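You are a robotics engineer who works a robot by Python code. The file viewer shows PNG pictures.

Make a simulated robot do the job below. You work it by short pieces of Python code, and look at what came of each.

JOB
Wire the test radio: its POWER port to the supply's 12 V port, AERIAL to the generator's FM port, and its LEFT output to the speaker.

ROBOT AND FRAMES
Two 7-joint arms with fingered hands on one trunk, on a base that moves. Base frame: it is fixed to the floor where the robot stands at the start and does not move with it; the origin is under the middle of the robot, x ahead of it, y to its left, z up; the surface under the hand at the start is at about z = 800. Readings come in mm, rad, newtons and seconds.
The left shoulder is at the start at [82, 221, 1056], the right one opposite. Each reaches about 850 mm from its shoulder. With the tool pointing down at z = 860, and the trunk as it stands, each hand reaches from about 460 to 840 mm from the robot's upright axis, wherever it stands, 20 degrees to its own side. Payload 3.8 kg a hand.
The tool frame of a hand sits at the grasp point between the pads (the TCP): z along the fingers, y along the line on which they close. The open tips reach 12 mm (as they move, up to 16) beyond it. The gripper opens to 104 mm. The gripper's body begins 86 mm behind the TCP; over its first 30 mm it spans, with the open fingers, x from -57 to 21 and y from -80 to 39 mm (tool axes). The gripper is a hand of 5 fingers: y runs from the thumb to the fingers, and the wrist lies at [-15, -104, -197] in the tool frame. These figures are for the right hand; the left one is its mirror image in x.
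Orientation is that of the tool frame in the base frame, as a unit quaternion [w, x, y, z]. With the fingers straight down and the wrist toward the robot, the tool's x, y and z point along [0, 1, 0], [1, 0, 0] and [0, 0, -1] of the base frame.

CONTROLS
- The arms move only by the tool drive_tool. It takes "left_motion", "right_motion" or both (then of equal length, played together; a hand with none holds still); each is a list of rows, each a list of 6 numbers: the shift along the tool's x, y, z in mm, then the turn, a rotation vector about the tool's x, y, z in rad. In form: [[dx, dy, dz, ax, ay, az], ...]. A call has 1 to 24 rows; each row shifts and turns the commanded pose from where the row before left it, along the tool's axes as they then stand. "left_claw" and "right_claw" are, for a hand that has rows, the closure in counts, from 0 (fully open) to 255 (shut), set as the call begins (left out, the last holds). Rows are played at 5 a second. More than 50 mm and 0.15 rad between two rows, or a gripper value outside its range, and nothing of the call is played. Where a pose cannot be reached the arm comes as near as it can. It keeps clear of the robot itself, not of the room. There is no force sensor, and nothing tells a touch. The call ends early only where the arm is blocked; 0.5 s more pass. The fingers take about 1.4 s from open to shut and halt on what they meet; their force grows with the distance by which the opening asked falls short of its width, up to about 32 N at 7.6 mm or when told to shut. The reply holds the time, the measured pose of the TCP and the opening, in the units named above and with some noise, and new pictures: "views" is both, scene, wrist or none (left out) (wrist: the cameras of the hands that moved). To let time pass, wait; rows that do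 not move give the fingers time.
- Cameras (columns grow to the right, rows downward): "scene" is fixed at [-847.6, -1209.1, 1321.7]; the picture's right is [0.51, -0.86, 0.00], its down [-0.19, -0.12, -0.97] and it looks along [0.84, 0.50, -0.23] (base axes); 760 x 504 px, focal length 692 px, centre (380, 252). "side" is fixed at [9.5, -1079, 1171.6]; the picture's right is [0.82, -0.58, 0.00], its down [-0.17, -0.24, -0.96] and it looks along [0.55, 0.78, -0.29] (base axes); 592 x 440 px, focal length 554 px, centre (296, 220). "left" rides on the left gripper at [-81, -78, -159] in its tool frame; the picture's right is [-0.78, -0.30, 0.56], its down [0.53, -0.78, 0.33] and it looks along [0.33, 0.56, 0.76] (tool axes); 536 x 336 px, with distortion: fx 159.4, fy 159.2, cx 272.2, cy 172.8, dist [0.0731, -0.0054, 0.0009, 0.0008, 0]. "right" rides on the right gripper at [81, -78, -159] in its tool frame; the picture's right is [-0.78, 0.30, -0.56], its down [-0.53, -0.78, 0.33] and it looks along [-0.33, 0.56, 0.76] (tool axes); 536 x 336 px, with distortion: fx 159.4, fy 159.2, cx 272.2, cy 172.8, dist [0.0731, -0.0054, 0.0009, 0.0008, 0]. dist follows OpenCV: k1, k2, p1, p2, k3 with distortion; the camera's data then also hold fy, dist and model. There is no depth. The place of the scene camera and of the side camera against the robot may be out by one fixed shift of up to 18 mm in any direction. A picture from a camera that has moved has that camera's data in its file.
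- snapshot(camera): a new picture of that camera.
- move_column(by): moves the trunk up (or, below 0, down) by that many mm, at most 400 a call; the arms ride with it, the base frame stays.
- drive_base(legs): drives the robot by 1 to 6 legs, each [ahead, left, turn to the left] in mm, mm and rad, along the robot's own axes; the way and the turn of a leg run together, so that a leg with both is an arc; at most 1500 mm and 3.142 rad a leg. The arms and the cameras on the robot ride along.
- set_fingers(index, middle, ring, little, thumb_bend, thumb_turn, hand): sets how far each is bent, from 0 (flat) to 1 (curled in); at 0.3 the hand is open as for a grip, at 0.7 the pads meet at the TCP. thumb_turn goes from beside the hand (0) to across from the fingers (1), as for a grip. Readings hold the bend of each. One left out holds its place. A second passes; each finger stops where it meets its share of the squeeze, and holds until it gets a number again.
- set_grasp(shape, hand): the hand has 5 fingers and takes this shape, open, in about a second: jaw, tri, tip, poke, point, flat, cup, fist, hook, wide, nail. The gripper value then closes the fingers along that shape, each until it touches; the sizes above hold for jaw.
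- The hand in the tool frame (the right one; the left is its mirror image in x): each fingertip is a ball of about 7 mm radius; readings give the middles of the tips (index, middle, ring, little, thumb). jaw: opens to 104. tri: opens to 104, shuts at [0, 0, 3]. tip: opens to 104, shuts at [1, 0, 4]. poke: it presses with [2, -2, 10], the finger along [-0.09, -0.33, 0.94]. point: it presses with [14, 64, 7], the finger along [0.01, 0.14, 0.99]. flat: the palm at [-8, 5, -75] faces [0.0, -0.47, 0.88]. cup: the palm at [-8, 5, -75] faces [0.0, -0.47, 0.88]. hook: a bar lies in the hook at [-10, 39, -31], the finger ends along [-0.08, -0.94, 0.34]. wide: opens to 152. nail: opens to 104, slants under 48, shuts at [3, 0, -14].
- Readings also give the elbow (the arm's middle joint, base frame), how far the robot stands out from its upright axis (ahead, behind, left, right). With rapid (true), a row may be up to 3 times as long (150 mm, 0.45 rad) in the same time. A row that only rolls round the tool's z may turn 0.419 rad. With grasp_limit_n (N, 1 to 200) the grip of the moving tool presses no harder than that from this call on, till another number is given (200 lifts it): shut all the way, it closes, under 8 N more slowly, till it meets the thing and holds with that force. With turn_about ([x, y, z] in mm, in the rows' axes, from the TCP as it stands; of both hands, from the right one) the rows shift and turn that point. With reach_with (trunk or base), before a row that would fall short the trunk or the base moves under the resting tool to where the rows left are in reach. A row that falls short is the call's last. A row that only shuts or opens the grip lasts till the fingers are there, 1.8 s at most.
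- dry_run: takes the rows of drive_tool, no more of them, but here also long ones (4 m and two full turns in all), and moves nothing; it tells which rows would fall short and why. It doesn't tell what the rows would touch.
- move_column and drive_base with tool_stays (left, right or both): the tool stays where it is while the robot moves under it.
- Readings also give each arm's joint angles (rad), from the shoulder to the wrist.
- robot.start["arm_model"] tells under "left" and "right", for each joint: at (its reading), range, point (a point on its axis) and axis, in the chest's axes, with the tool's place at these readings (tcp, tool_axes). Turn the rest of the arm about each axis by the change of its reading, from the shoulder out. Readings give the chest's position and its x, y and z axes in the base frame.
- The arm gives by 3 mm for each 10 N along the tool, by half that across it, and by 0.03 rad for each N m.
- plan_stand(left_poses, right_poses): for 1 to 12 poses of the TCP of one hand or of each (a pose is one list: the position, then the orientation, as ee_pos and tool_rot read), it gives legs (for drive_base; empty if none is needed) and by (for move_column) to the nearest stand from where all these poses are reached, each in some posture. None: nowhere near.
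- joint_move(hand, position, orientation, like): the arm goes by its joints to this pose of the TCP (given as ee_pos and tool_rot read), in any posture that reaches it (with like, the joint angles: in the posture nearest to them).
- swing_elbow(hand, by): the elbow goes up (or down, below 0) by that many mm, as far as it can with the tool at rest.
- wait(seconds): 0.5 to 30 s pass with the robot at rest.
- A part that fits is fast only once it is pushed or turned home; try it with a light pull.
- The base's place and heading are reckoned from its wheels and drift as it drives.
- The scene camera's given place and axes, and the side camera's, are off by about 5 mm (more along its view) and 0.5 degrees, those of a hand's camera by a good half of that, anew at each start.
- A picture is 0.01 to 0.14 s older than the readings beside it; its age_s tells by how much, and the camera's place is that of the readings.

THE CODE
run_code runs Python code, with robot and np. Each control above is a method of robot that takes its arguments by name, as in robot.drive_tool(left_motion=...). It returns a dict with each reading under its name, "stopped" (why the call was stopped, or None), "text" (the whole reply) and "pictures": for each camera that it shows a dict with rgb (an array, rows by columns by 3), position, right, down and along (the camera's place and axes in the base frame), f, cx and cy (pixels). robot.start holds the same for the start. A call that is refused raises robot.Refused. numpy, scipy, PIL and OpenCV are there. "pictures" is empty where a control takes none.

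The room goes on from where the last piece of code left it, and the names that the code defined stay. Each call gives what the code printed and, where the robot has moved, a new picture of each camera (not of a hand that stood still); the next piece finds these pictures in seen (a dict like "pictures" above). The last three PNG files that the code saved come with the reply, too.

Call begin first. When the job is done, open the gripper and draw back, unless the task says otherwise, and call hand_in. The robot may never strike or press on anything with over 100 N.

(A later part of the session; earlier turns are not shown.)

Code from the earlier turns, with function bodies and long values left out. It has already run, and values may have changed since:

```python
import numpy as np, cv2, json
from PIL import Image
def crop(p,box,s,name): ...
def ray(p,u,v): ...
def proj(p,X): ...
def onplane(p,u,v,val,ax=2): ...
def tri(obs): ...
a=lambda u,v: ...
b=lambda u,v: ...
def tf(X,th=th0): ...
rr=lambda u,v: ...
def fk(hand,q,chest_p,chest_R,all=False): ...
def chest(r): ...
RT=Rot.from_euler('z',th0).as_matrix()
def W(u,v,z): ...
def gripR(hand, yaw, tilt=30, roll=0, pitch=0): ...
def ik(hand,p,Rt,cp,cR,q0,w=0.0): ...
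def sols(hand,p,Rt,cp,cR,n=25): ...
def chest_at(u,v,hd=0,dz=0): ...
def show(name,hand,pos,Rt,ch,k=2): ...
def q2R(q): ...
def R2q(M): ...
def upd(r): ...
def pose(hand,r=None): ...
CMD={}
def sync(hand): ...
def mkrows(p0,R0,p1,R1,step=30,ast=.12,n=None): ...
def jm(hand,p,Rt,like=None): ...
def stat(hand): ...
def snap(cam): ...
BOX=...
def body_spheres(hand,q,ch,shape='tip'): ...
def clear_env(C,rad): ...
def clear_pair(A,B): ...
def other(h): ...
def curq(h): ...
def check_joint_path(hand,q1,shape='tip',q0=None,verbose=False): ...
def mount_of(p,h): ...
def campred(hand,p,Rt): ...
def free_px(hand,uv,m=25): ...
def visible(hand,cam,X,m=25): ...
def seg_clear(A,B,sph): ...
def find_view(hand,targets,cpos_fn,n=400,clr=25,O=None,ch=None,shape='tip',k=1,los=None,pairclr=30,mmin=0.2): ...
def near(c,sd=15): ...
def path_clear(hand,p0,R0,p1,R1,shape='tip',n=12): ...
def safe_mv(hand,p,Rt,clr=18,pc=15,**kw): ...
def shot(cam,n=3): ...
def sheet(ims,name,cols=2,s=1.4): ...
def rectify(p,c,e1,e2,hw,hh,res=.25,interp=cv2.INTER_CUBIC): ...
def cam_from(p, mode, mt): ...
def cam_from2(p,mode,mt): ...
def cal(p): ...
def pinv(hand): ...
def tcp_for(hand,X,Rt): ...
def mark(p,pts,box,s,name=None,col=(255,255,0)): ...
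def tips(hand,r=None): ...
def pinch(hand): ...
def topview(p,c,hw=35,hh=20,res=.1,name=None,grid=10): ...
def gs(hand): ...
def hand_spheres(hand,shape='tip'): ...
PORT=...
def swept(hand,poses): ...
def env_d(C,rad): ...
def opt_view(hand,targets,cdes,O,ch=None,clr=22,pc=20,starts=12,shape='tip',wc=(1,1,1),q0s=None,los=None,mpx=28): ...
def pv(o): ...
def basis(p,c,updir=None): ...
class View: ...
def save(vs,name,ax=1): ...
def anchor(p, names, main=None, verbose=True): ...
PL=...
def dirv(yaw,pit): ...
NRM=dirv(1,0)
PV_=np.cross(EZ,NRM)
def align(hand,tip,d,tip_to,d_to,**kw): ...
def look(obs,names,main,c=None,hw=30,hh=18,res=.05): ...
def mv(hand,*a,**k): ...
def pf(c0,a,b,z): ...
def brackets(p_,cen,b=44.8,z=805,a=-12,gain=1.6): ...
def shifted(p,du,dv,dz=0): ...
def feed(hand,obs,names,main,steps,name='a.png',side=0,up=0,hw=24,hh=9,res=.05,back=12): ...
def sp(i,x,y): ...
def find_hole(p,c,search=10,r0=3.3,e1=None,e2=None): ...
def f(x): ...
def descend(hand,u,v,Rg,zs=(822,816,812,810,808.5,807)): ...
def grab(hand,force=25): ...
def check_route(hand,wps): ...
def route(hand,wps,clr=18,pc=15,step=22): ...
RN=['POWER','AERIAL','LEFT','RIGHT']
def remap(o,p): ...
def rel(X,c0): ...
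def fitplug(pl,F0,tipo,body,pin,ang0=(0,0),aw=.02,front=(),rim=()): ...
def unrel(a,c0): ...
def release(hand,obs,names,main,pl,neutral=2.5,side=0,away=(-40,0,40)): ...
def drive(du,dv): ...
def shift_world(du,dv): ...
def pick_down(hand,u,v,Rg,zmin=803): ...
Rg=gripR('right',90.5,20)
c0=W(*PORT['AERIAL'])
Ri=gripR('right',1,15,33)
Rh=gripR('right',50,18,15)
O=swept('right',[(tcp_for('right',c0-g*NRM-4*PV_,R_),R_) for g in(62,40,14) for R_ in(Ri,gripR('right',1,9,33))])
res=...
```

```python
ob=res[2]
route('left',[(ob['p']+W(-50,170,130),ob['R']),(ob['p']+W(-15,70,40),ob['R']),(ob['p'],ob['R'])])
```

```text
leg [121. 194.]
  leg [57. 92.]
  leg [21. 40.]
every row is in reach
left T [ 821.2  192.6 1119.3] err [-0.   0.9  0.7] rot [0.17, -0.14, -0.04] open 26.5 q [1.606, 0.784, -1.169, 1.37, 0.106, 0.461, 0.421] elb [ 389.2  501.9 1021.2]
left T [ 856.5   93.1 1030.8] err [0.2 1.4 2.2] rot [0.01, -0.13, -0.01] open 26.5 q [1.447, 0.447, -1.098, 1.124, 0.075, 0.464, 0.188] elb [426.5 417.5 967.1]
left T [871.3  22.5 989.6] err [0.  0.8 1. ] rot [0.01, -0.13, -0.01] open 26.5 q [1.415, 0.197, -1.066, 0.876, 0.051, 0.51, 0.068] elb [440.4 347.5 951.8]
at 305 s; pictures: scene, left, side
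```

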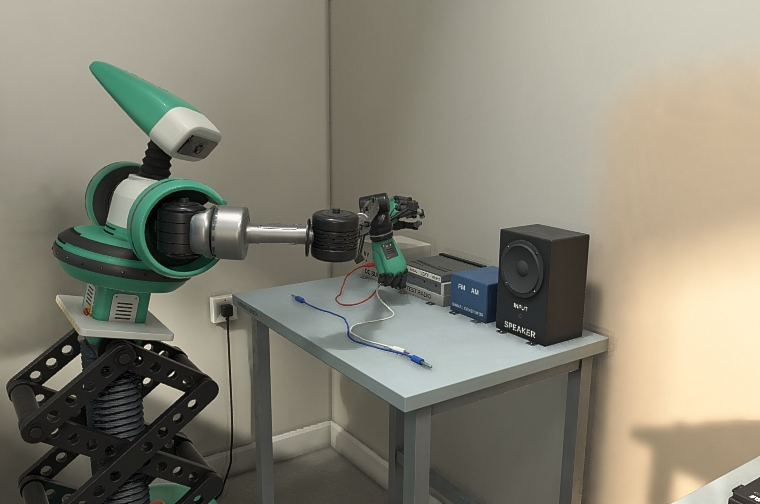

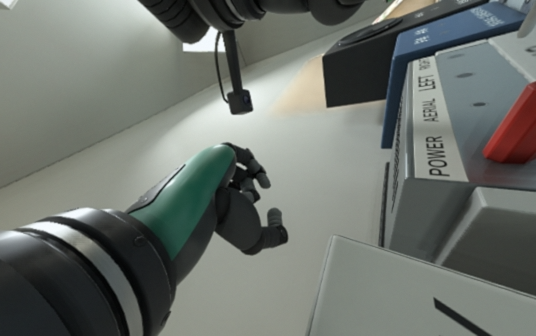

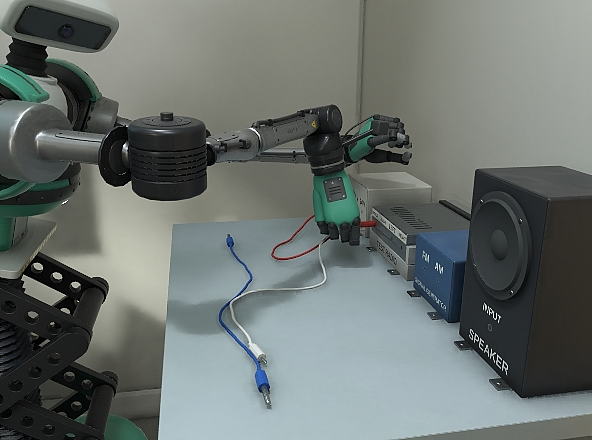

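```python
mv('right',CMD['right'][0]+16*NRM,step=6); upd(robot.wait(seconds=.5)); gs('right')
rc=(W(*PORT['POWER'])+W(*PORT['RIGHT']))/2
so=shot('left'); sw=shot('right')
co=anchor(so,RN[1:],'AERIAL'); cw=cal(sw)
c=c0-28*NRM; vo=View(co,c); vw=View(cw,c); vo.cross(c0); vw.cross(c0); vo.ticks(); vw.ticks()
Image.fromarray(np.concatenate([vo.im,vw.im,brackets(cw,rc,b=59.5)],0)).save('a.png')
```

```text
open 2.4 [  3.9   7.5 -13. ] [  3.6 -13.  -14.8] dist 20.6 pinch [753.3 -28.1 853.1]
anchor ['AERIAL', 'LEFT', 'RIGHT'] [ 0.5  1.8 -0.8] [-0.6  0.3  0.1] res [-0.   0.1  0.9 -0.4 -0.9  0.1]
at 307 s; pictures: scene, right, side, a.png
```

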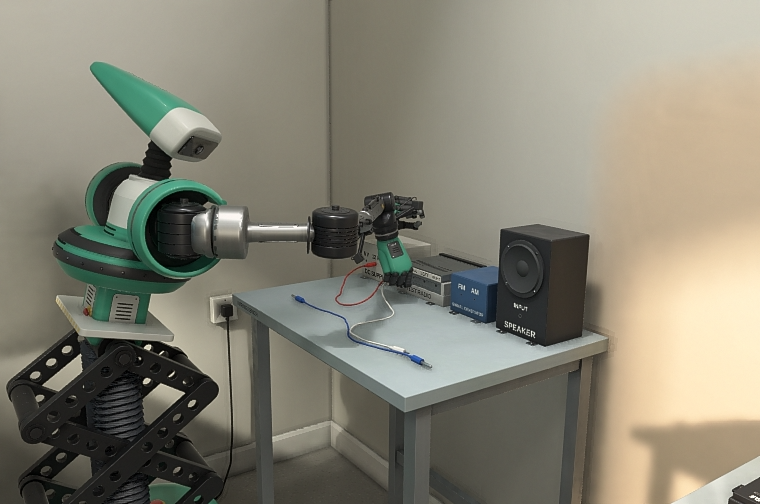

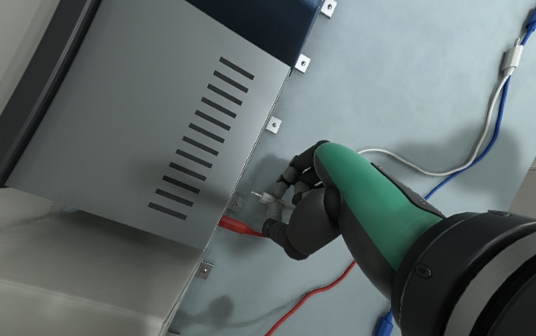

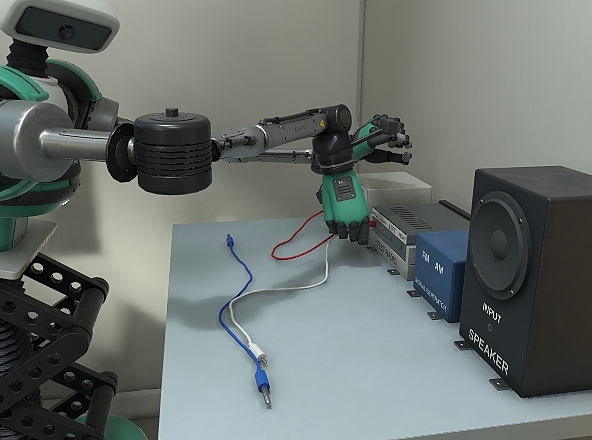

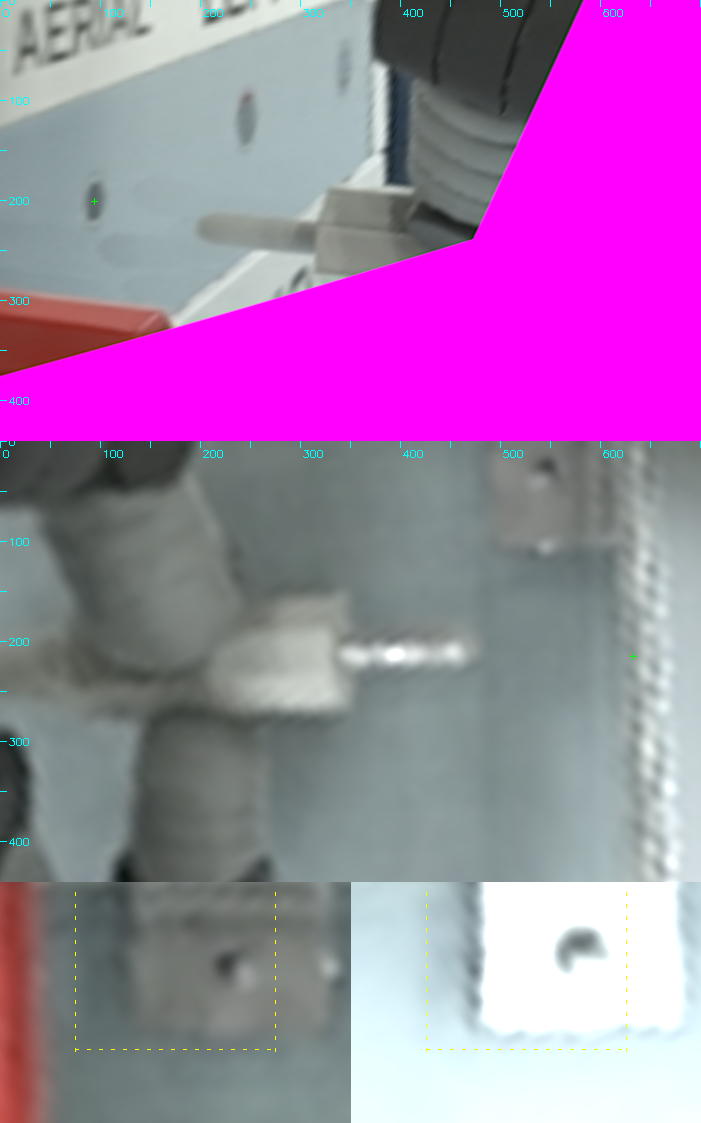

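```python
PL['white'].update(rb=5.7,Lb=28,rp=1.6,L=13.5)
cw2=shifted(cw,-.4,5.7); A=vo.obs; B=lambda x,y,vw=vw: remap(vw.obs(x,y),cw2)
F,d=fitplug(PL['white'],c0-28*NRM,[A(196,227),B(481,207)],[A(335,188),A(410,187),B(270,157),B(340,152),B(100,275),B(330,272)],[A(225,213),A(225,244),A(310,220),A(310,250)],(0,2),front=[B(346,213)],rim=[A(315,245)])
vo2=View(co,c); vw2=View(cw2,c); vo2.cross(c0); vw2.cross(c0);vo2.plug(F,d,PL['white']);vw2.plug(F,d,PL['white']);save([vo2,vw2],'a.png',0)
```

```text
F [769.8 -17.9 850.9] tip rel [-14.9   6.7   0.1] yaw 1.5 pitch 1.8 dr [ 0.  -0.1] res [-0.4 -0.   0.   0.2 -0.1 -0.   0.5 -0.  -0.  -0.4 -0.7  0.1  0.   0.3  0.   0.3  0.  -0.   0.2 -0.4]
at 307 s; pictures: a.png
```

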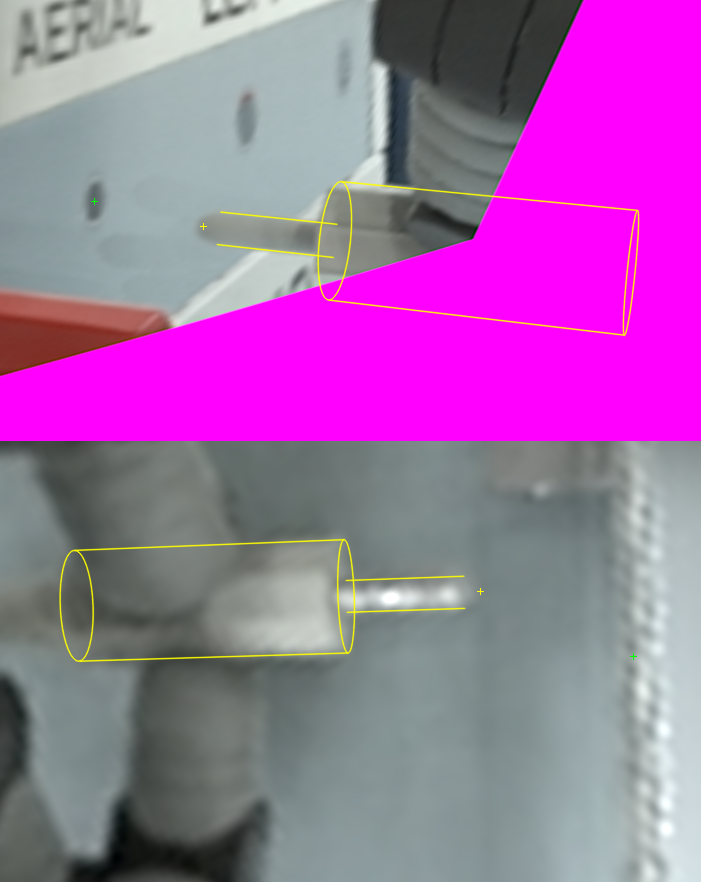

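```python
align('right',unrel([-14.9,6.6,0.1],c0),d,c0-6*NRM,dirv(1,.5),step=2.5,ast=.03); upd(robot.wait(seconds=.5)); stat('right'); gs('right')
def check2(hand,obs,names,main,pl,gap,du,dv,bc,bb,hw=24):
    c0=W(*PORT[main]); L=PL[pl]['L']
    vo=look(obs,names,main,c=c0-14*NRM,hw=hw,hh=9); 
    sw=shot(hand); cw=shifted(cal(sw),du,dv); vw=View(cw,c0-14*NRM,hw,10,.05); vw.ticks(); vw.cross(c0)
    for v in(vo,vw): v.plug(c0-(gap+L)*NRM,NRM,PL[pl])
    b=brackets(cw,bc,b=bb); b=np.pad(b,((0,0),(0,vo.im.shape[1]-b.shape[1]),(0,0)))
    Image.fromarray(np.concatenate([vo.im,vw.im,b],0)).save('a.png')
check2('right','left',RN[1:],'AERIAL','white',6,-.4,5.7,rc,59.5)
```

```text
right T [762.1 -26.6 840.6] err [0.4 0.4 1. ] rot [-0.22, -0.01, 0.15] open 2.4 q [1.78, 0.503, -1.494, 1.251, 1.325, -1.532, 2.463] elb [ 442.4 -243.8 1042.9]
open 2.4 [  3.9   7.5 -13. ] [  3.6 -13.  -14.8] dist 20.6 pinch [761.6 -34.5 852.9]
anchor ['AERIAL', 'LEFT'] [ 0.6  1.7 -0.7] [-0.3  0.2  0.1] res [ 0.1  0.  -0.4 -0.2]
at 309 s; pictures: scene, right, side, a.png
```

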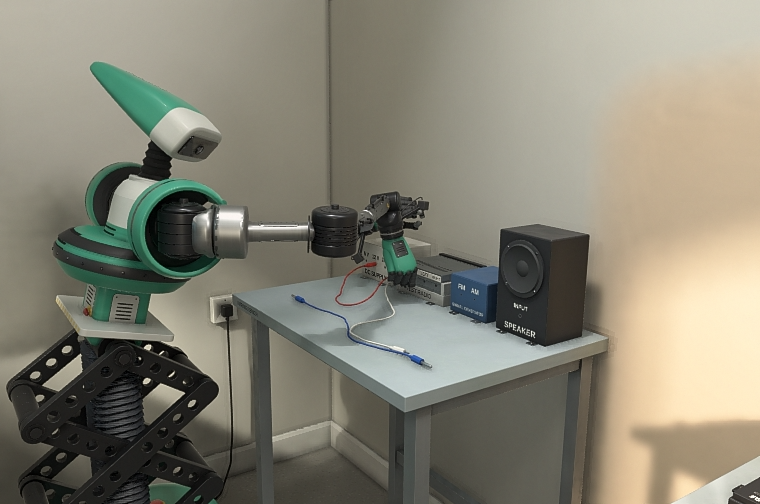

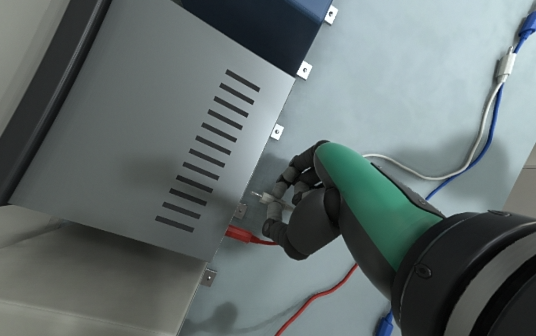

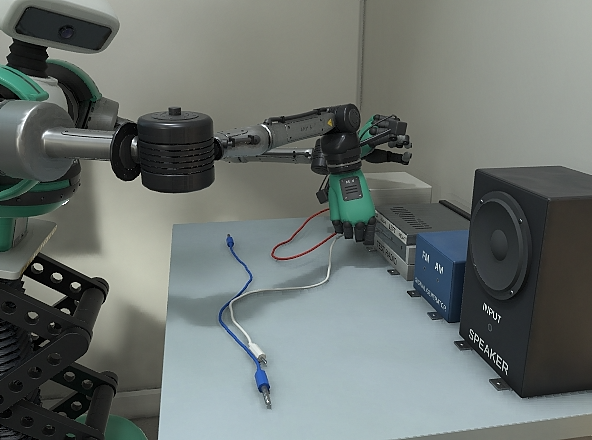

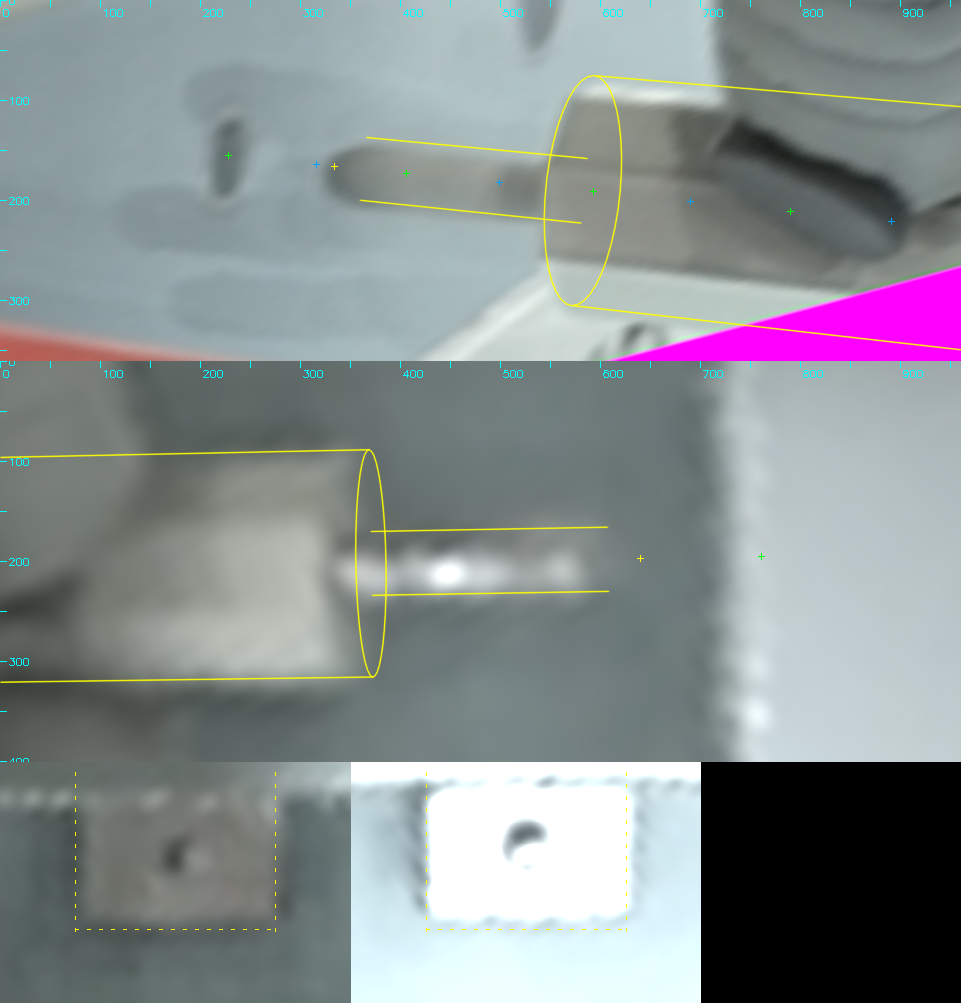

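```python
vs=feed('right','left',RN[2:],'AERIAL',[4,2,2],up=.3,hw=22,hh=8)
```

```text
4 err [0.3 0.7 0.7] open 2.4 [  3.9   7.5 -13. ] [  3.6 -13.  -14.8] anchor ['LEFT'] [ 0.9  0.5 -0.5] [ 0.1 -0.   0.2] res [0. 0.]
2 err [1.4 0.9 1. ] open 2.4 [  3.9   7.5 -13. ] [  3.6 -13.  -14.8] anchor ['LEFT'] [ 0.9  0.4 -0.5] [ 0.1 -0.   0.2] res [0. 0.]
2 err [-0.3  1.1  0.9] open 2.4 [  3.9   7.5 -13. ] [  3.6 -13.  -14.8] Traceback (most recent call last):
  File "code41", line 7, in feed
    vs.append(look(obs,names,main,c=W(*PORT[main])-back*NRM,hw=hw,hh=hh,res=res))
              ~~~~^^^^^^^^^^^^^^^^^^^^^^^^^^^^^^^^^^^^^^^^^^^^^^^^^^^^^^^^^^^^^^
  File "code34", line 11, in look
    s=shot(obs); cl=anchor(s,names,main); c0=W(*PORT[main]); v=View(cl,c0-15*NRM if c is None else c,hw,hh,res); v.ticks()
                    ~~~~~~^^^^^^^^^^^^^^
  File "code31", line 50, in anchor
    s=least_squares(f,np.zeros(6))
  File "code31", line 49, in f
    q=mk(x); return np.r_[np.concatenate([(proj(q,W(*PORT[k]))-uv)*(10 if k==main else 2) for k,uv in ob_]),x[:3]/3,x[3:]/1.2]
                          ~~~~~~~~~~~~~~^^^^^^^^^^^^^^^^^^^^^^^^^^^^^^^^^^^^^^^^^^^^^^^^^^^^^^^^^^^^^^^^^^^
ValueError: need at least one array to concatenate
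at 312 s; pictures: scene, right, side
```

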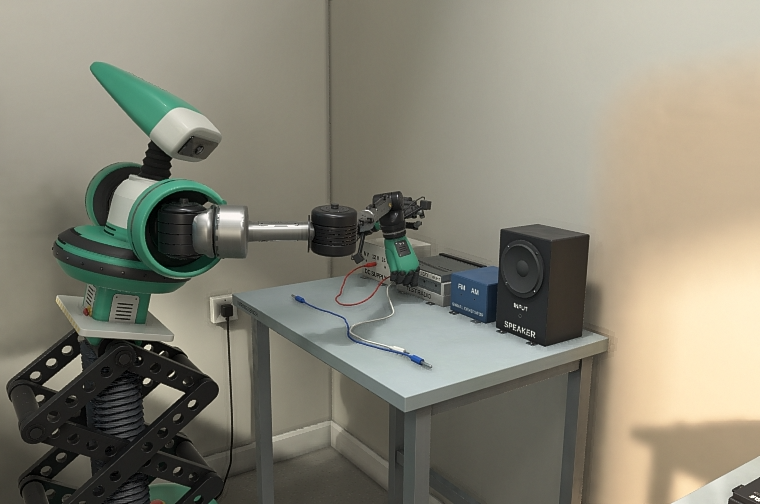

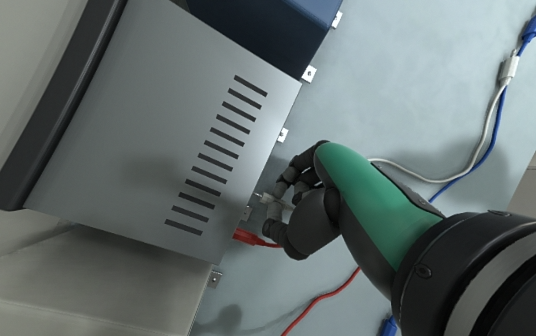

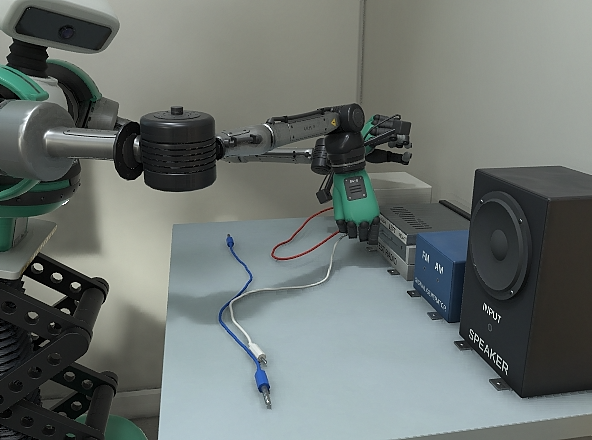

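```python
TR={}
def set_track(cam,X,half=16):
    u,v=proj(cam,X).round().astype(int); TR.update(cam=cam,box=(max(u-half,4),max(v-half,4),min(u+half,532),min(v+half,332)))
def tracked(s):
    x0,y0,x1,y1=TR['box']; ref=TR['cam']['rgbf'][y0:y1,x0:x1,1]; g=s['rgbf'][...,1]
    m=cv2.matchTemplate(g[max(y0-8,0):y1+8,max(x0-8,0):x1+8],ref,cv2.TM_CCOEFF_NORMED); _,_,_,(j,i)=cv2.minMaxLoc(m)
    Wm=np.array([[1,0,max(x0-8,0)+j],[0,1,max(y0-8,0)+i]],np.float32)
    cc,Wm=cv2.findTransformECC(ref,g,Wm,cv2.MOTION_TRANSLATION,(3,50,1e-5),None,1)
    q=dict(TR['cam']); q['rgbf']=s['rgbf'];q['rgb']=s['rgb']; dx,dy=Wm[0,2]-x0,Wm[1,2]-y0; q['cx']=q['cx']+dx;q['cy']=q['cy']+dy
    print('track %.2f %.2f cc %.2f'%(dx,dy,cc)); return q
def look(obs,names,main,c=None,hw=30,hh=18,res=.05):
    s=shot(obs); cl=tracked(s) if names is None else anchor(s,names,main); c0=W(*PORT[main]); v=View(cl,c0-15*NRM if c is None else c,hw,hh,res); v.ticks()
    for k in range(0,45,5): v.cross(c0-k*NRM,(0,255,0) if k%10==0 else (0,160,255))
    return v
set_track(co,c0+W(0,8,20),14)
v=look('left',None,'AERIAL',c=c0-12*NRM,hw=22,hh=12); save([v],'a.png')
```

```text
track 0.00 -0.12 cc 0.92
at 312 s; pictures: a.png
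```

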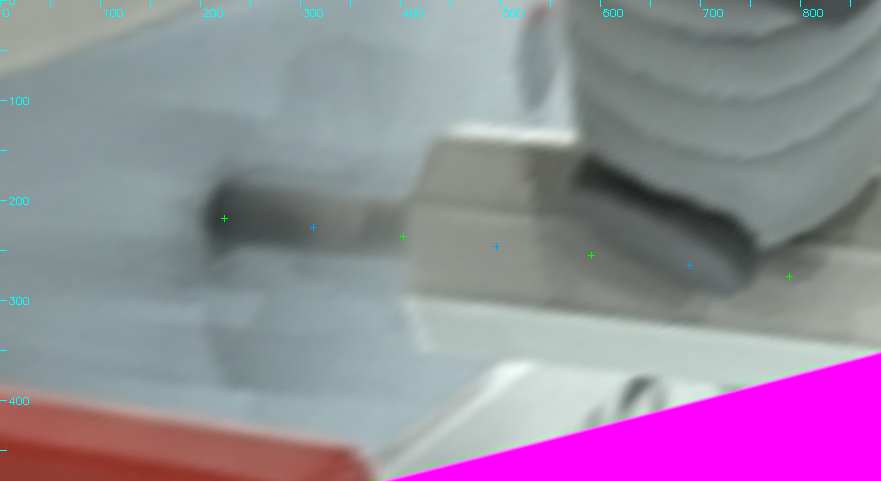

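```python
vs=feed('right','left',None,'AERIAL',[3,3,3,3],up=-.3,hw=22,hh=8)
```

```text
3 err [ 0.8  1.7 -0.2] open 2.9 [  4.9   7.5 -12.8] [  3.6 -13.  -14.8] track -1.42 -0.30 cc 0.44
3 err [0.  3.3 1.1] open 2.8 [  3.5   8.5 -12.7] [  3.6 -13.  -14.8] track -12.77 3.55 cc 0.33
3 err [-2.8  2.5  2. ] open 2.9 [  3.5   8.5 -12.7] [  3.6 -13.  -14.8] Traceback (most recent call last):
  File "code78", line 2, in <module>
    vs=feed('right','left',None,'AERIAL',[3,3,3,3],up=-.3,hw=22,hh=8)
  File "code41", line 7, in feed
    vs.append(look(obs,names,main,c=W(*PORT[main])-back*NRM,hw=hw,hh=hh,res=res))
              ~~~~^^^^^^^^^^^^^^^^^^^^^^^^^^^^^^^^^^^^^^^^^^^^^^^^^^^^^^^^^^^^^^
  File "code77", line 13, in look
    s=shot(obs); cl=tracked(s) if names is None else anchor(s,names,main); c0=W(*PORT[main]); v=View(cl,c0-15*NRM if c is None else c,hw,hh,res); v.ticks()
                    ~~~~~~~^^^
  File "code77", line 9, in tracked
    cc,Wm=cv2.findTransformECC(ref,g,Wm,cv2.MOTION_TRANSLATION,(3,50,1e-5),None,1)
          ~~~~~~~~~~~~~~~~~~~~^^^^^^^^^^^^^^^^^^^^^^^^^^^^^^^^^^^^^^^^^^^^^^^^^^^^
cv2.error: OpenCV(4.12.0) /io/opencv/modules/video/src/ecc.cpp:589: error: (-7:Iterations do not converge) The algorithm stopped before its convergence. The correlation is going to be minimized. Images may be uncorrelated or non-overlapped in function 'findTransformECC'
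at 318 s; pictures: scene, right, side
```

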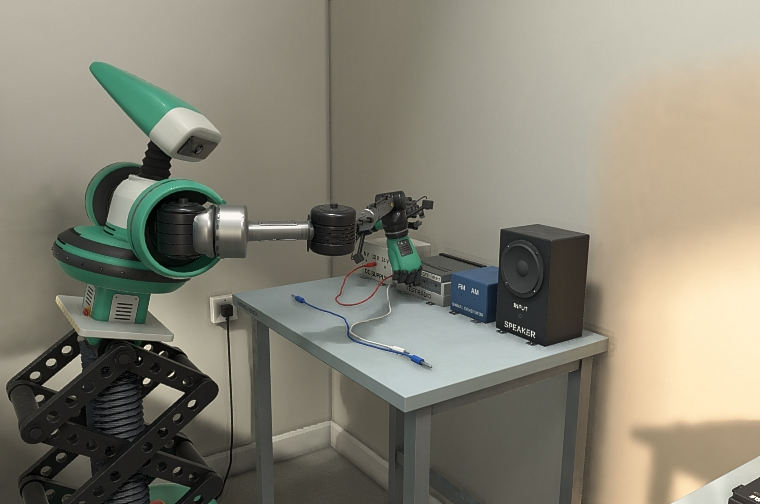

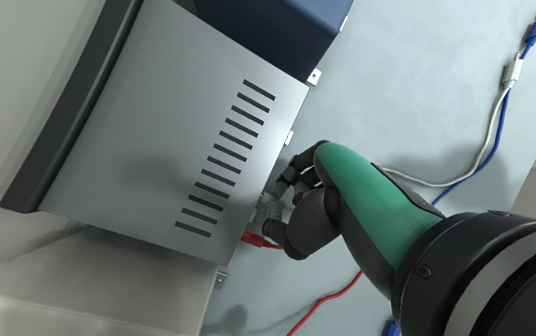

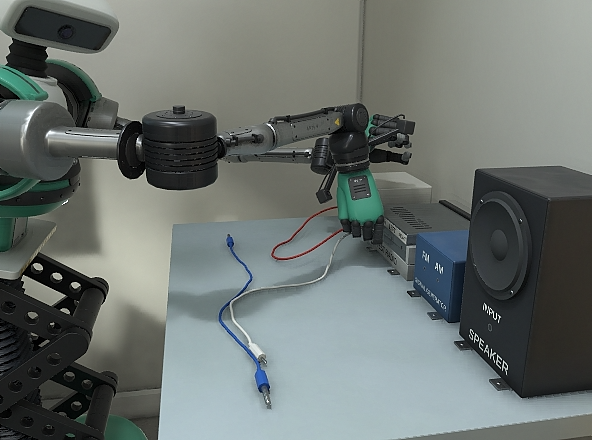

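```python
_tracked=tracked
def tracked(s):
    try: return _tracked(s)
    except cv2.error:
        print('track failed'); q=dict(TR['cam']); q['rgbf']=s['rgbf'];q['rgb']=s['rgb']; return q
set_track(co,W(*PORT['POWER'])+W(0,0,20),16)
v=look('left',None,'AERIAL',c=c0-12*NRM+W(0,0,8),hw=28,hh=22); save([v],'a.png'); stat('right')
```

```text
track 1.40 0.84 cc 0.99
right T [775.9 -24.3 841.6] err [-2.8  2.5  2. ] rot [-0.24, 0.09, 0.18] open 2.9 q [1.78, 0.452, -1.487, 1.15, 1.321, -1.525, 2.41] elb [ 446.9 -227.1 1043.1]
at 318 s; pictures: a.png
```

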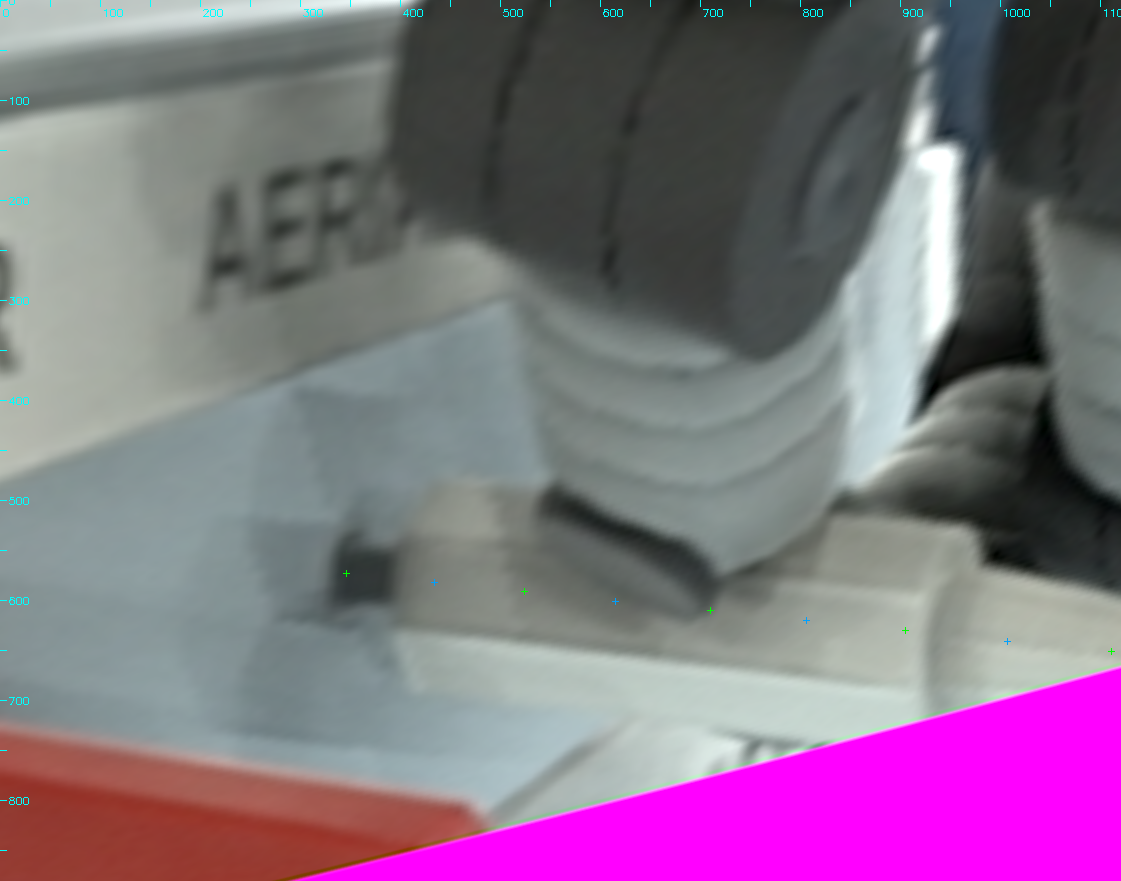

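```python
vs=feed('right','left',None,'AERIAL',[2.5,2,2,1.5],side=.8,up=.2,hw=22,hh=8)
```

```text
2.5 err [-1.6  0.3  1.7] open 2.9 [  4.2   8.2 -13. ] [  1.9 -12.3 -15.1] track 1.69 1.34 cc 0.98
2 err [-2.5 -1.2  2. ] open 2.9 [  4.2   8.2 -13. ] [  1.2 -12.2 -15.6] track 2.34 2.17 cc 0.98
2 err [-2.8  2.   1.7] open 3.1 [  4.2   8.2 -13. ] [  1.2 -12.2 -15.6] track 2.06 1.63 cc 0.98
1.5 err [-3.5  0.7  0.8] open 3.1 [  4.2   8.2 -13. ] [  1.2 -12.2 -15.6] track 2.18 1.74 cc 0.98
at 322 s; pictures: scene, right, side, a.png
```

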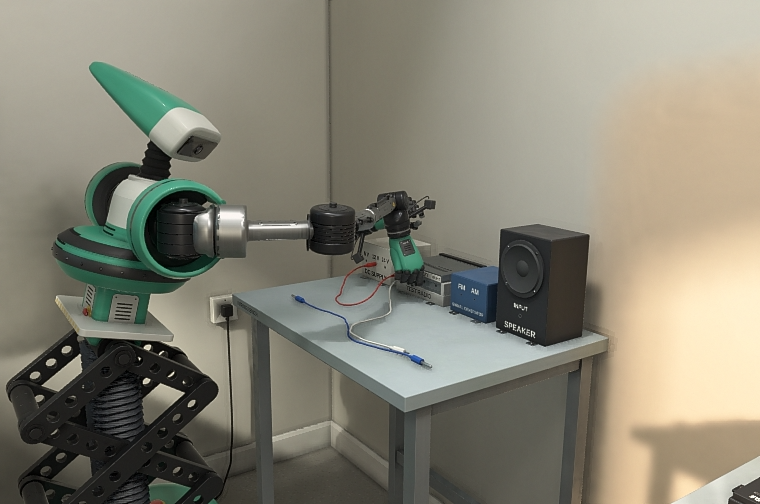

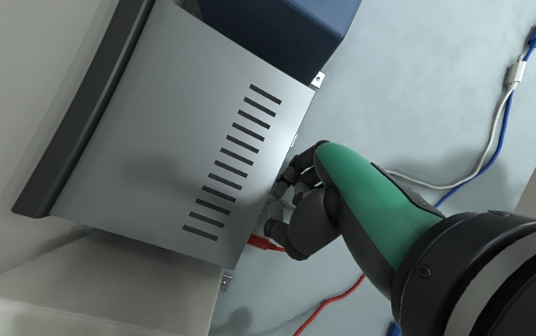

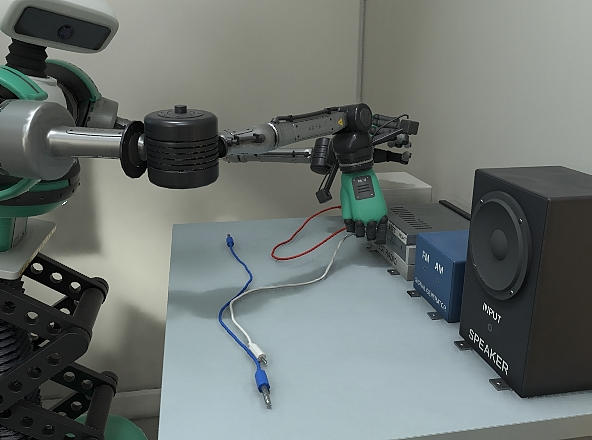

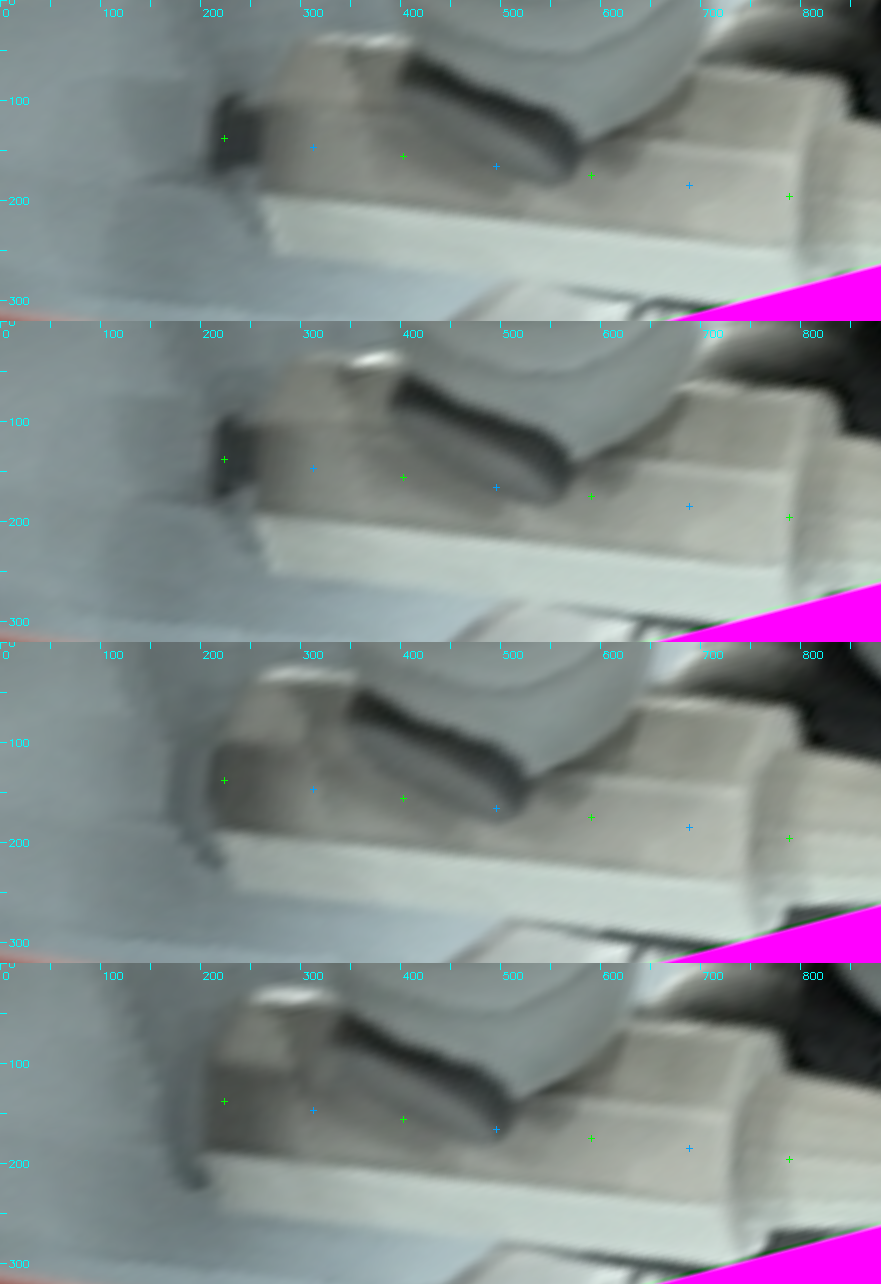

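```python
vs=feed('right','left',None,'AERIAL',[1.5,1.2,1.2],hw=22,hh=8)
```

```text
1.5 err [-3.3  1.5  0.7] open 3.2 [  4.2   8.2 -13. ] [  1.8 -11.7 -15. ] track 2.58 2.16 cc 0.98
!! off by 4.7 mm 0.5 deg clock: 324.2
1.2 err [-4.4  1.5  0.7] open 3.2 [  4.2   8.2 -13. ] [  1.8 -11.7 -15. ] track 3.58 2.81 cc 0.97
!! off by 5.6 mm 0.4 deg clock: 325.3
1.2 err [-3.6  0.5  2. ] open 2.3 [  4.2   8.2 -13. ] [  1.2 -12.2 -14.4] track 3.37 2.56 cc 0.97
at 326 s; pictures: scene, side, a.png
```

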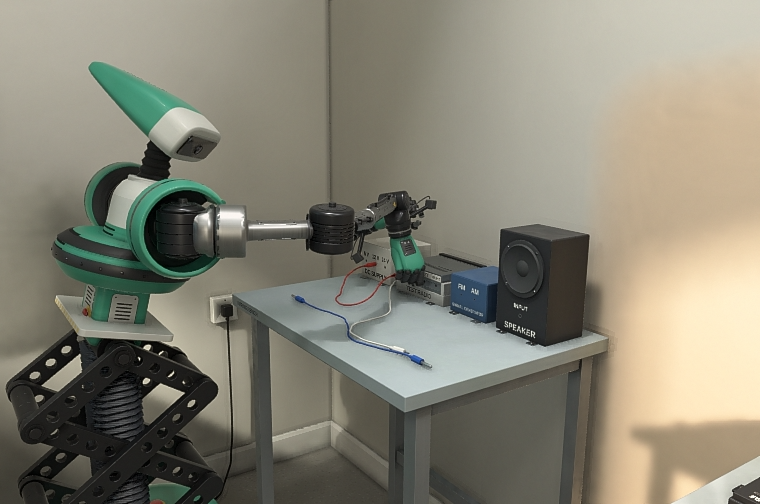

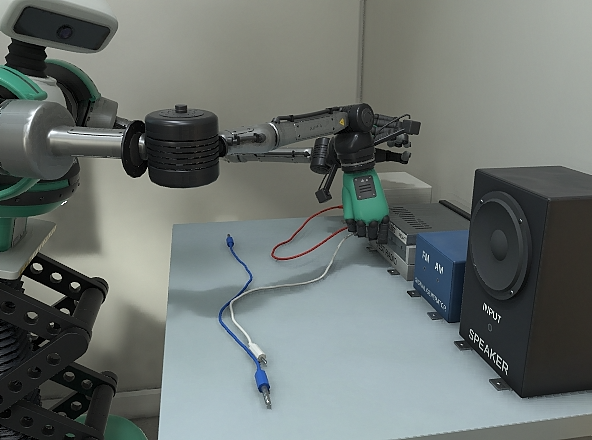

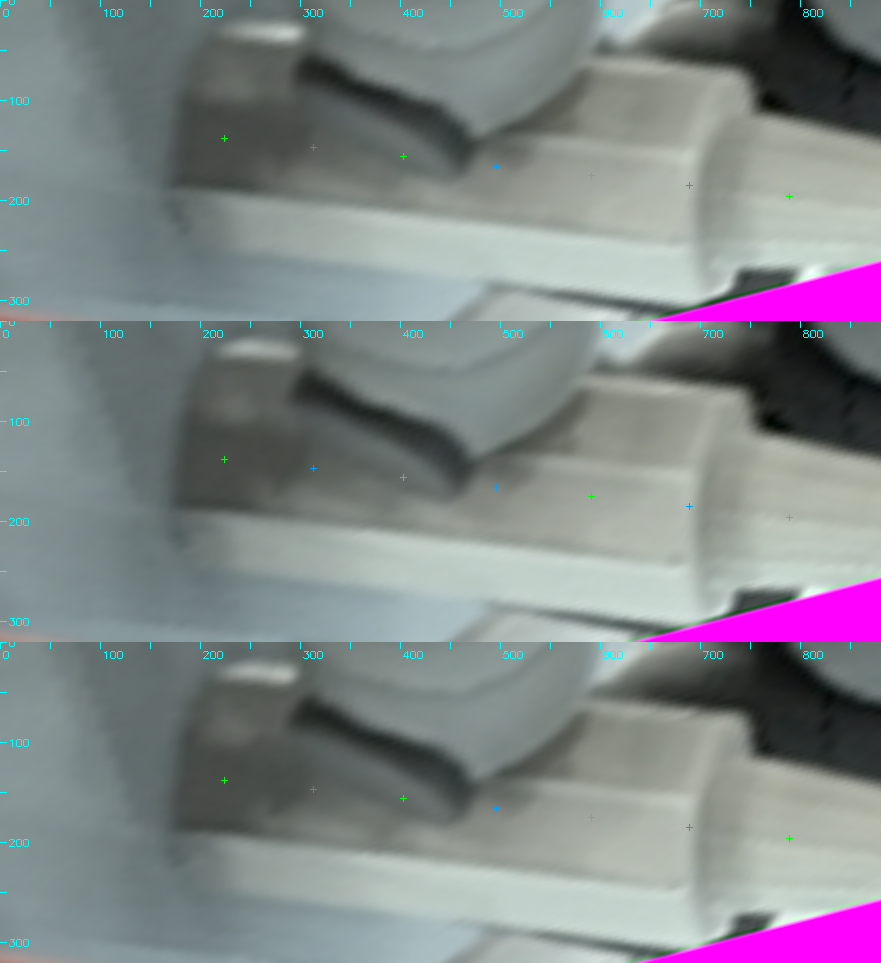

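```python
vs=feed('right','left',None,'AERIAL',[-5.5,-3.5],hw=22,hh=8)
```

```text
-5.5 err [2.3 1.3 1.7] open 2.6 [  4.2   8.2 -13. ] [  1.2 -12.2 -14.4] track 0.54 0.13 cc 0.99
-3.5 err [0.9 1.3 2.3] open 3.2 [  5.1   8.  -13. ] [  3.6 -13.1 -15.2] track -0.22 0.40 cc 0.98
at 329 s; pictures: scene, right, side, a.png
```

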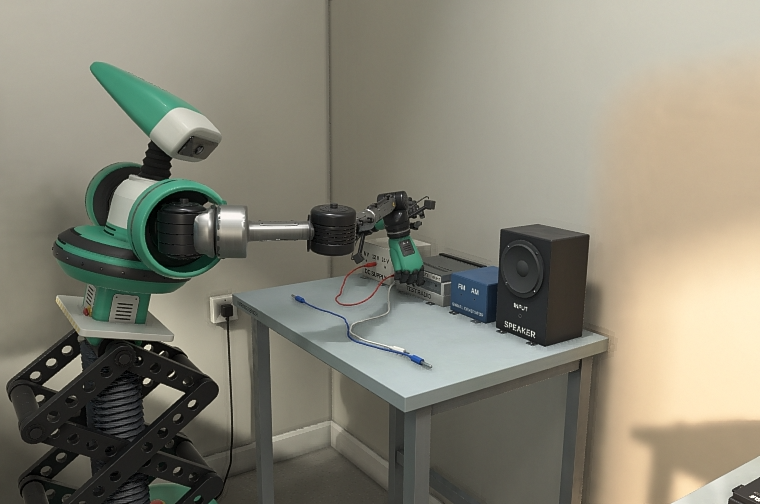

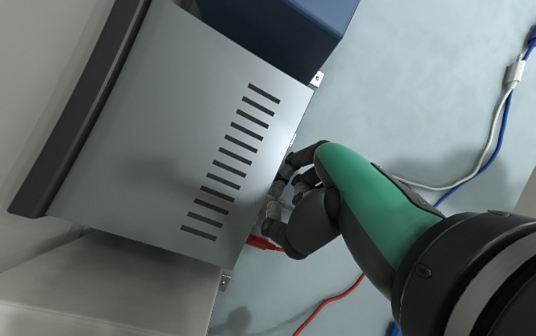

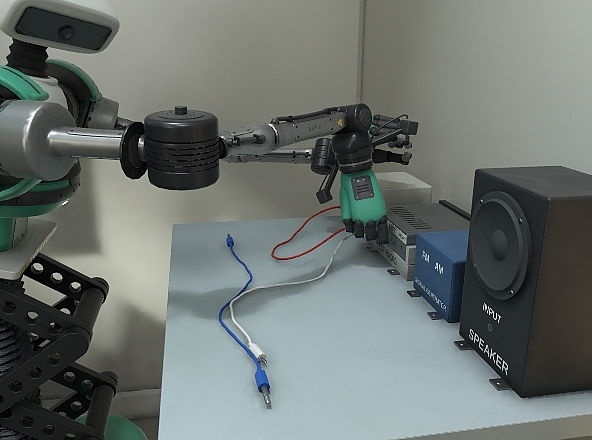

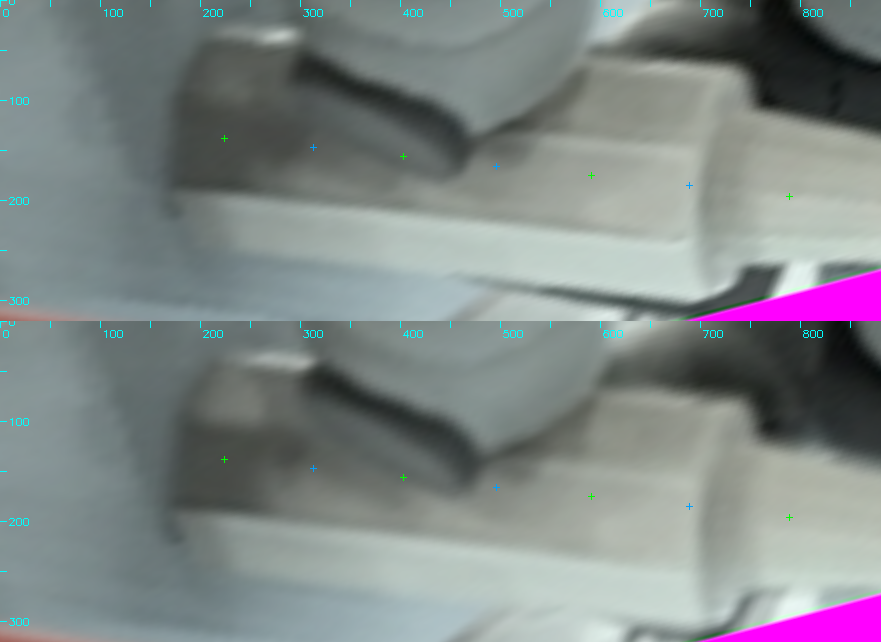

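```python
mv('right',CMD['right'][0]+7*NRM,step=1.5)
release('right','left',None,'AERIAL','white',neutral=-4,away=(-40,-40,50))
```

```text
open 27.0 [  2.3  21.  -14. ] [  2.  -22.  -14.9] dist 43.0 pinch [785.6 -34.3 853.3]
track 0.08 -0.05 cc 0.96
track 0.49 0.40 cc 0.97
right T [735.2 -80.5 917.1] err [0.7 1.2 2.9] rot [-0.18, -0.02, 0.13] open 27.0 q [1.874, 0.686, -1.419, 1.417, 1.389, -1.674, 2.424] elb [ 417.1 -291.1 1072.5]
at 338 s; pictures: scene, right, side, a.png
```

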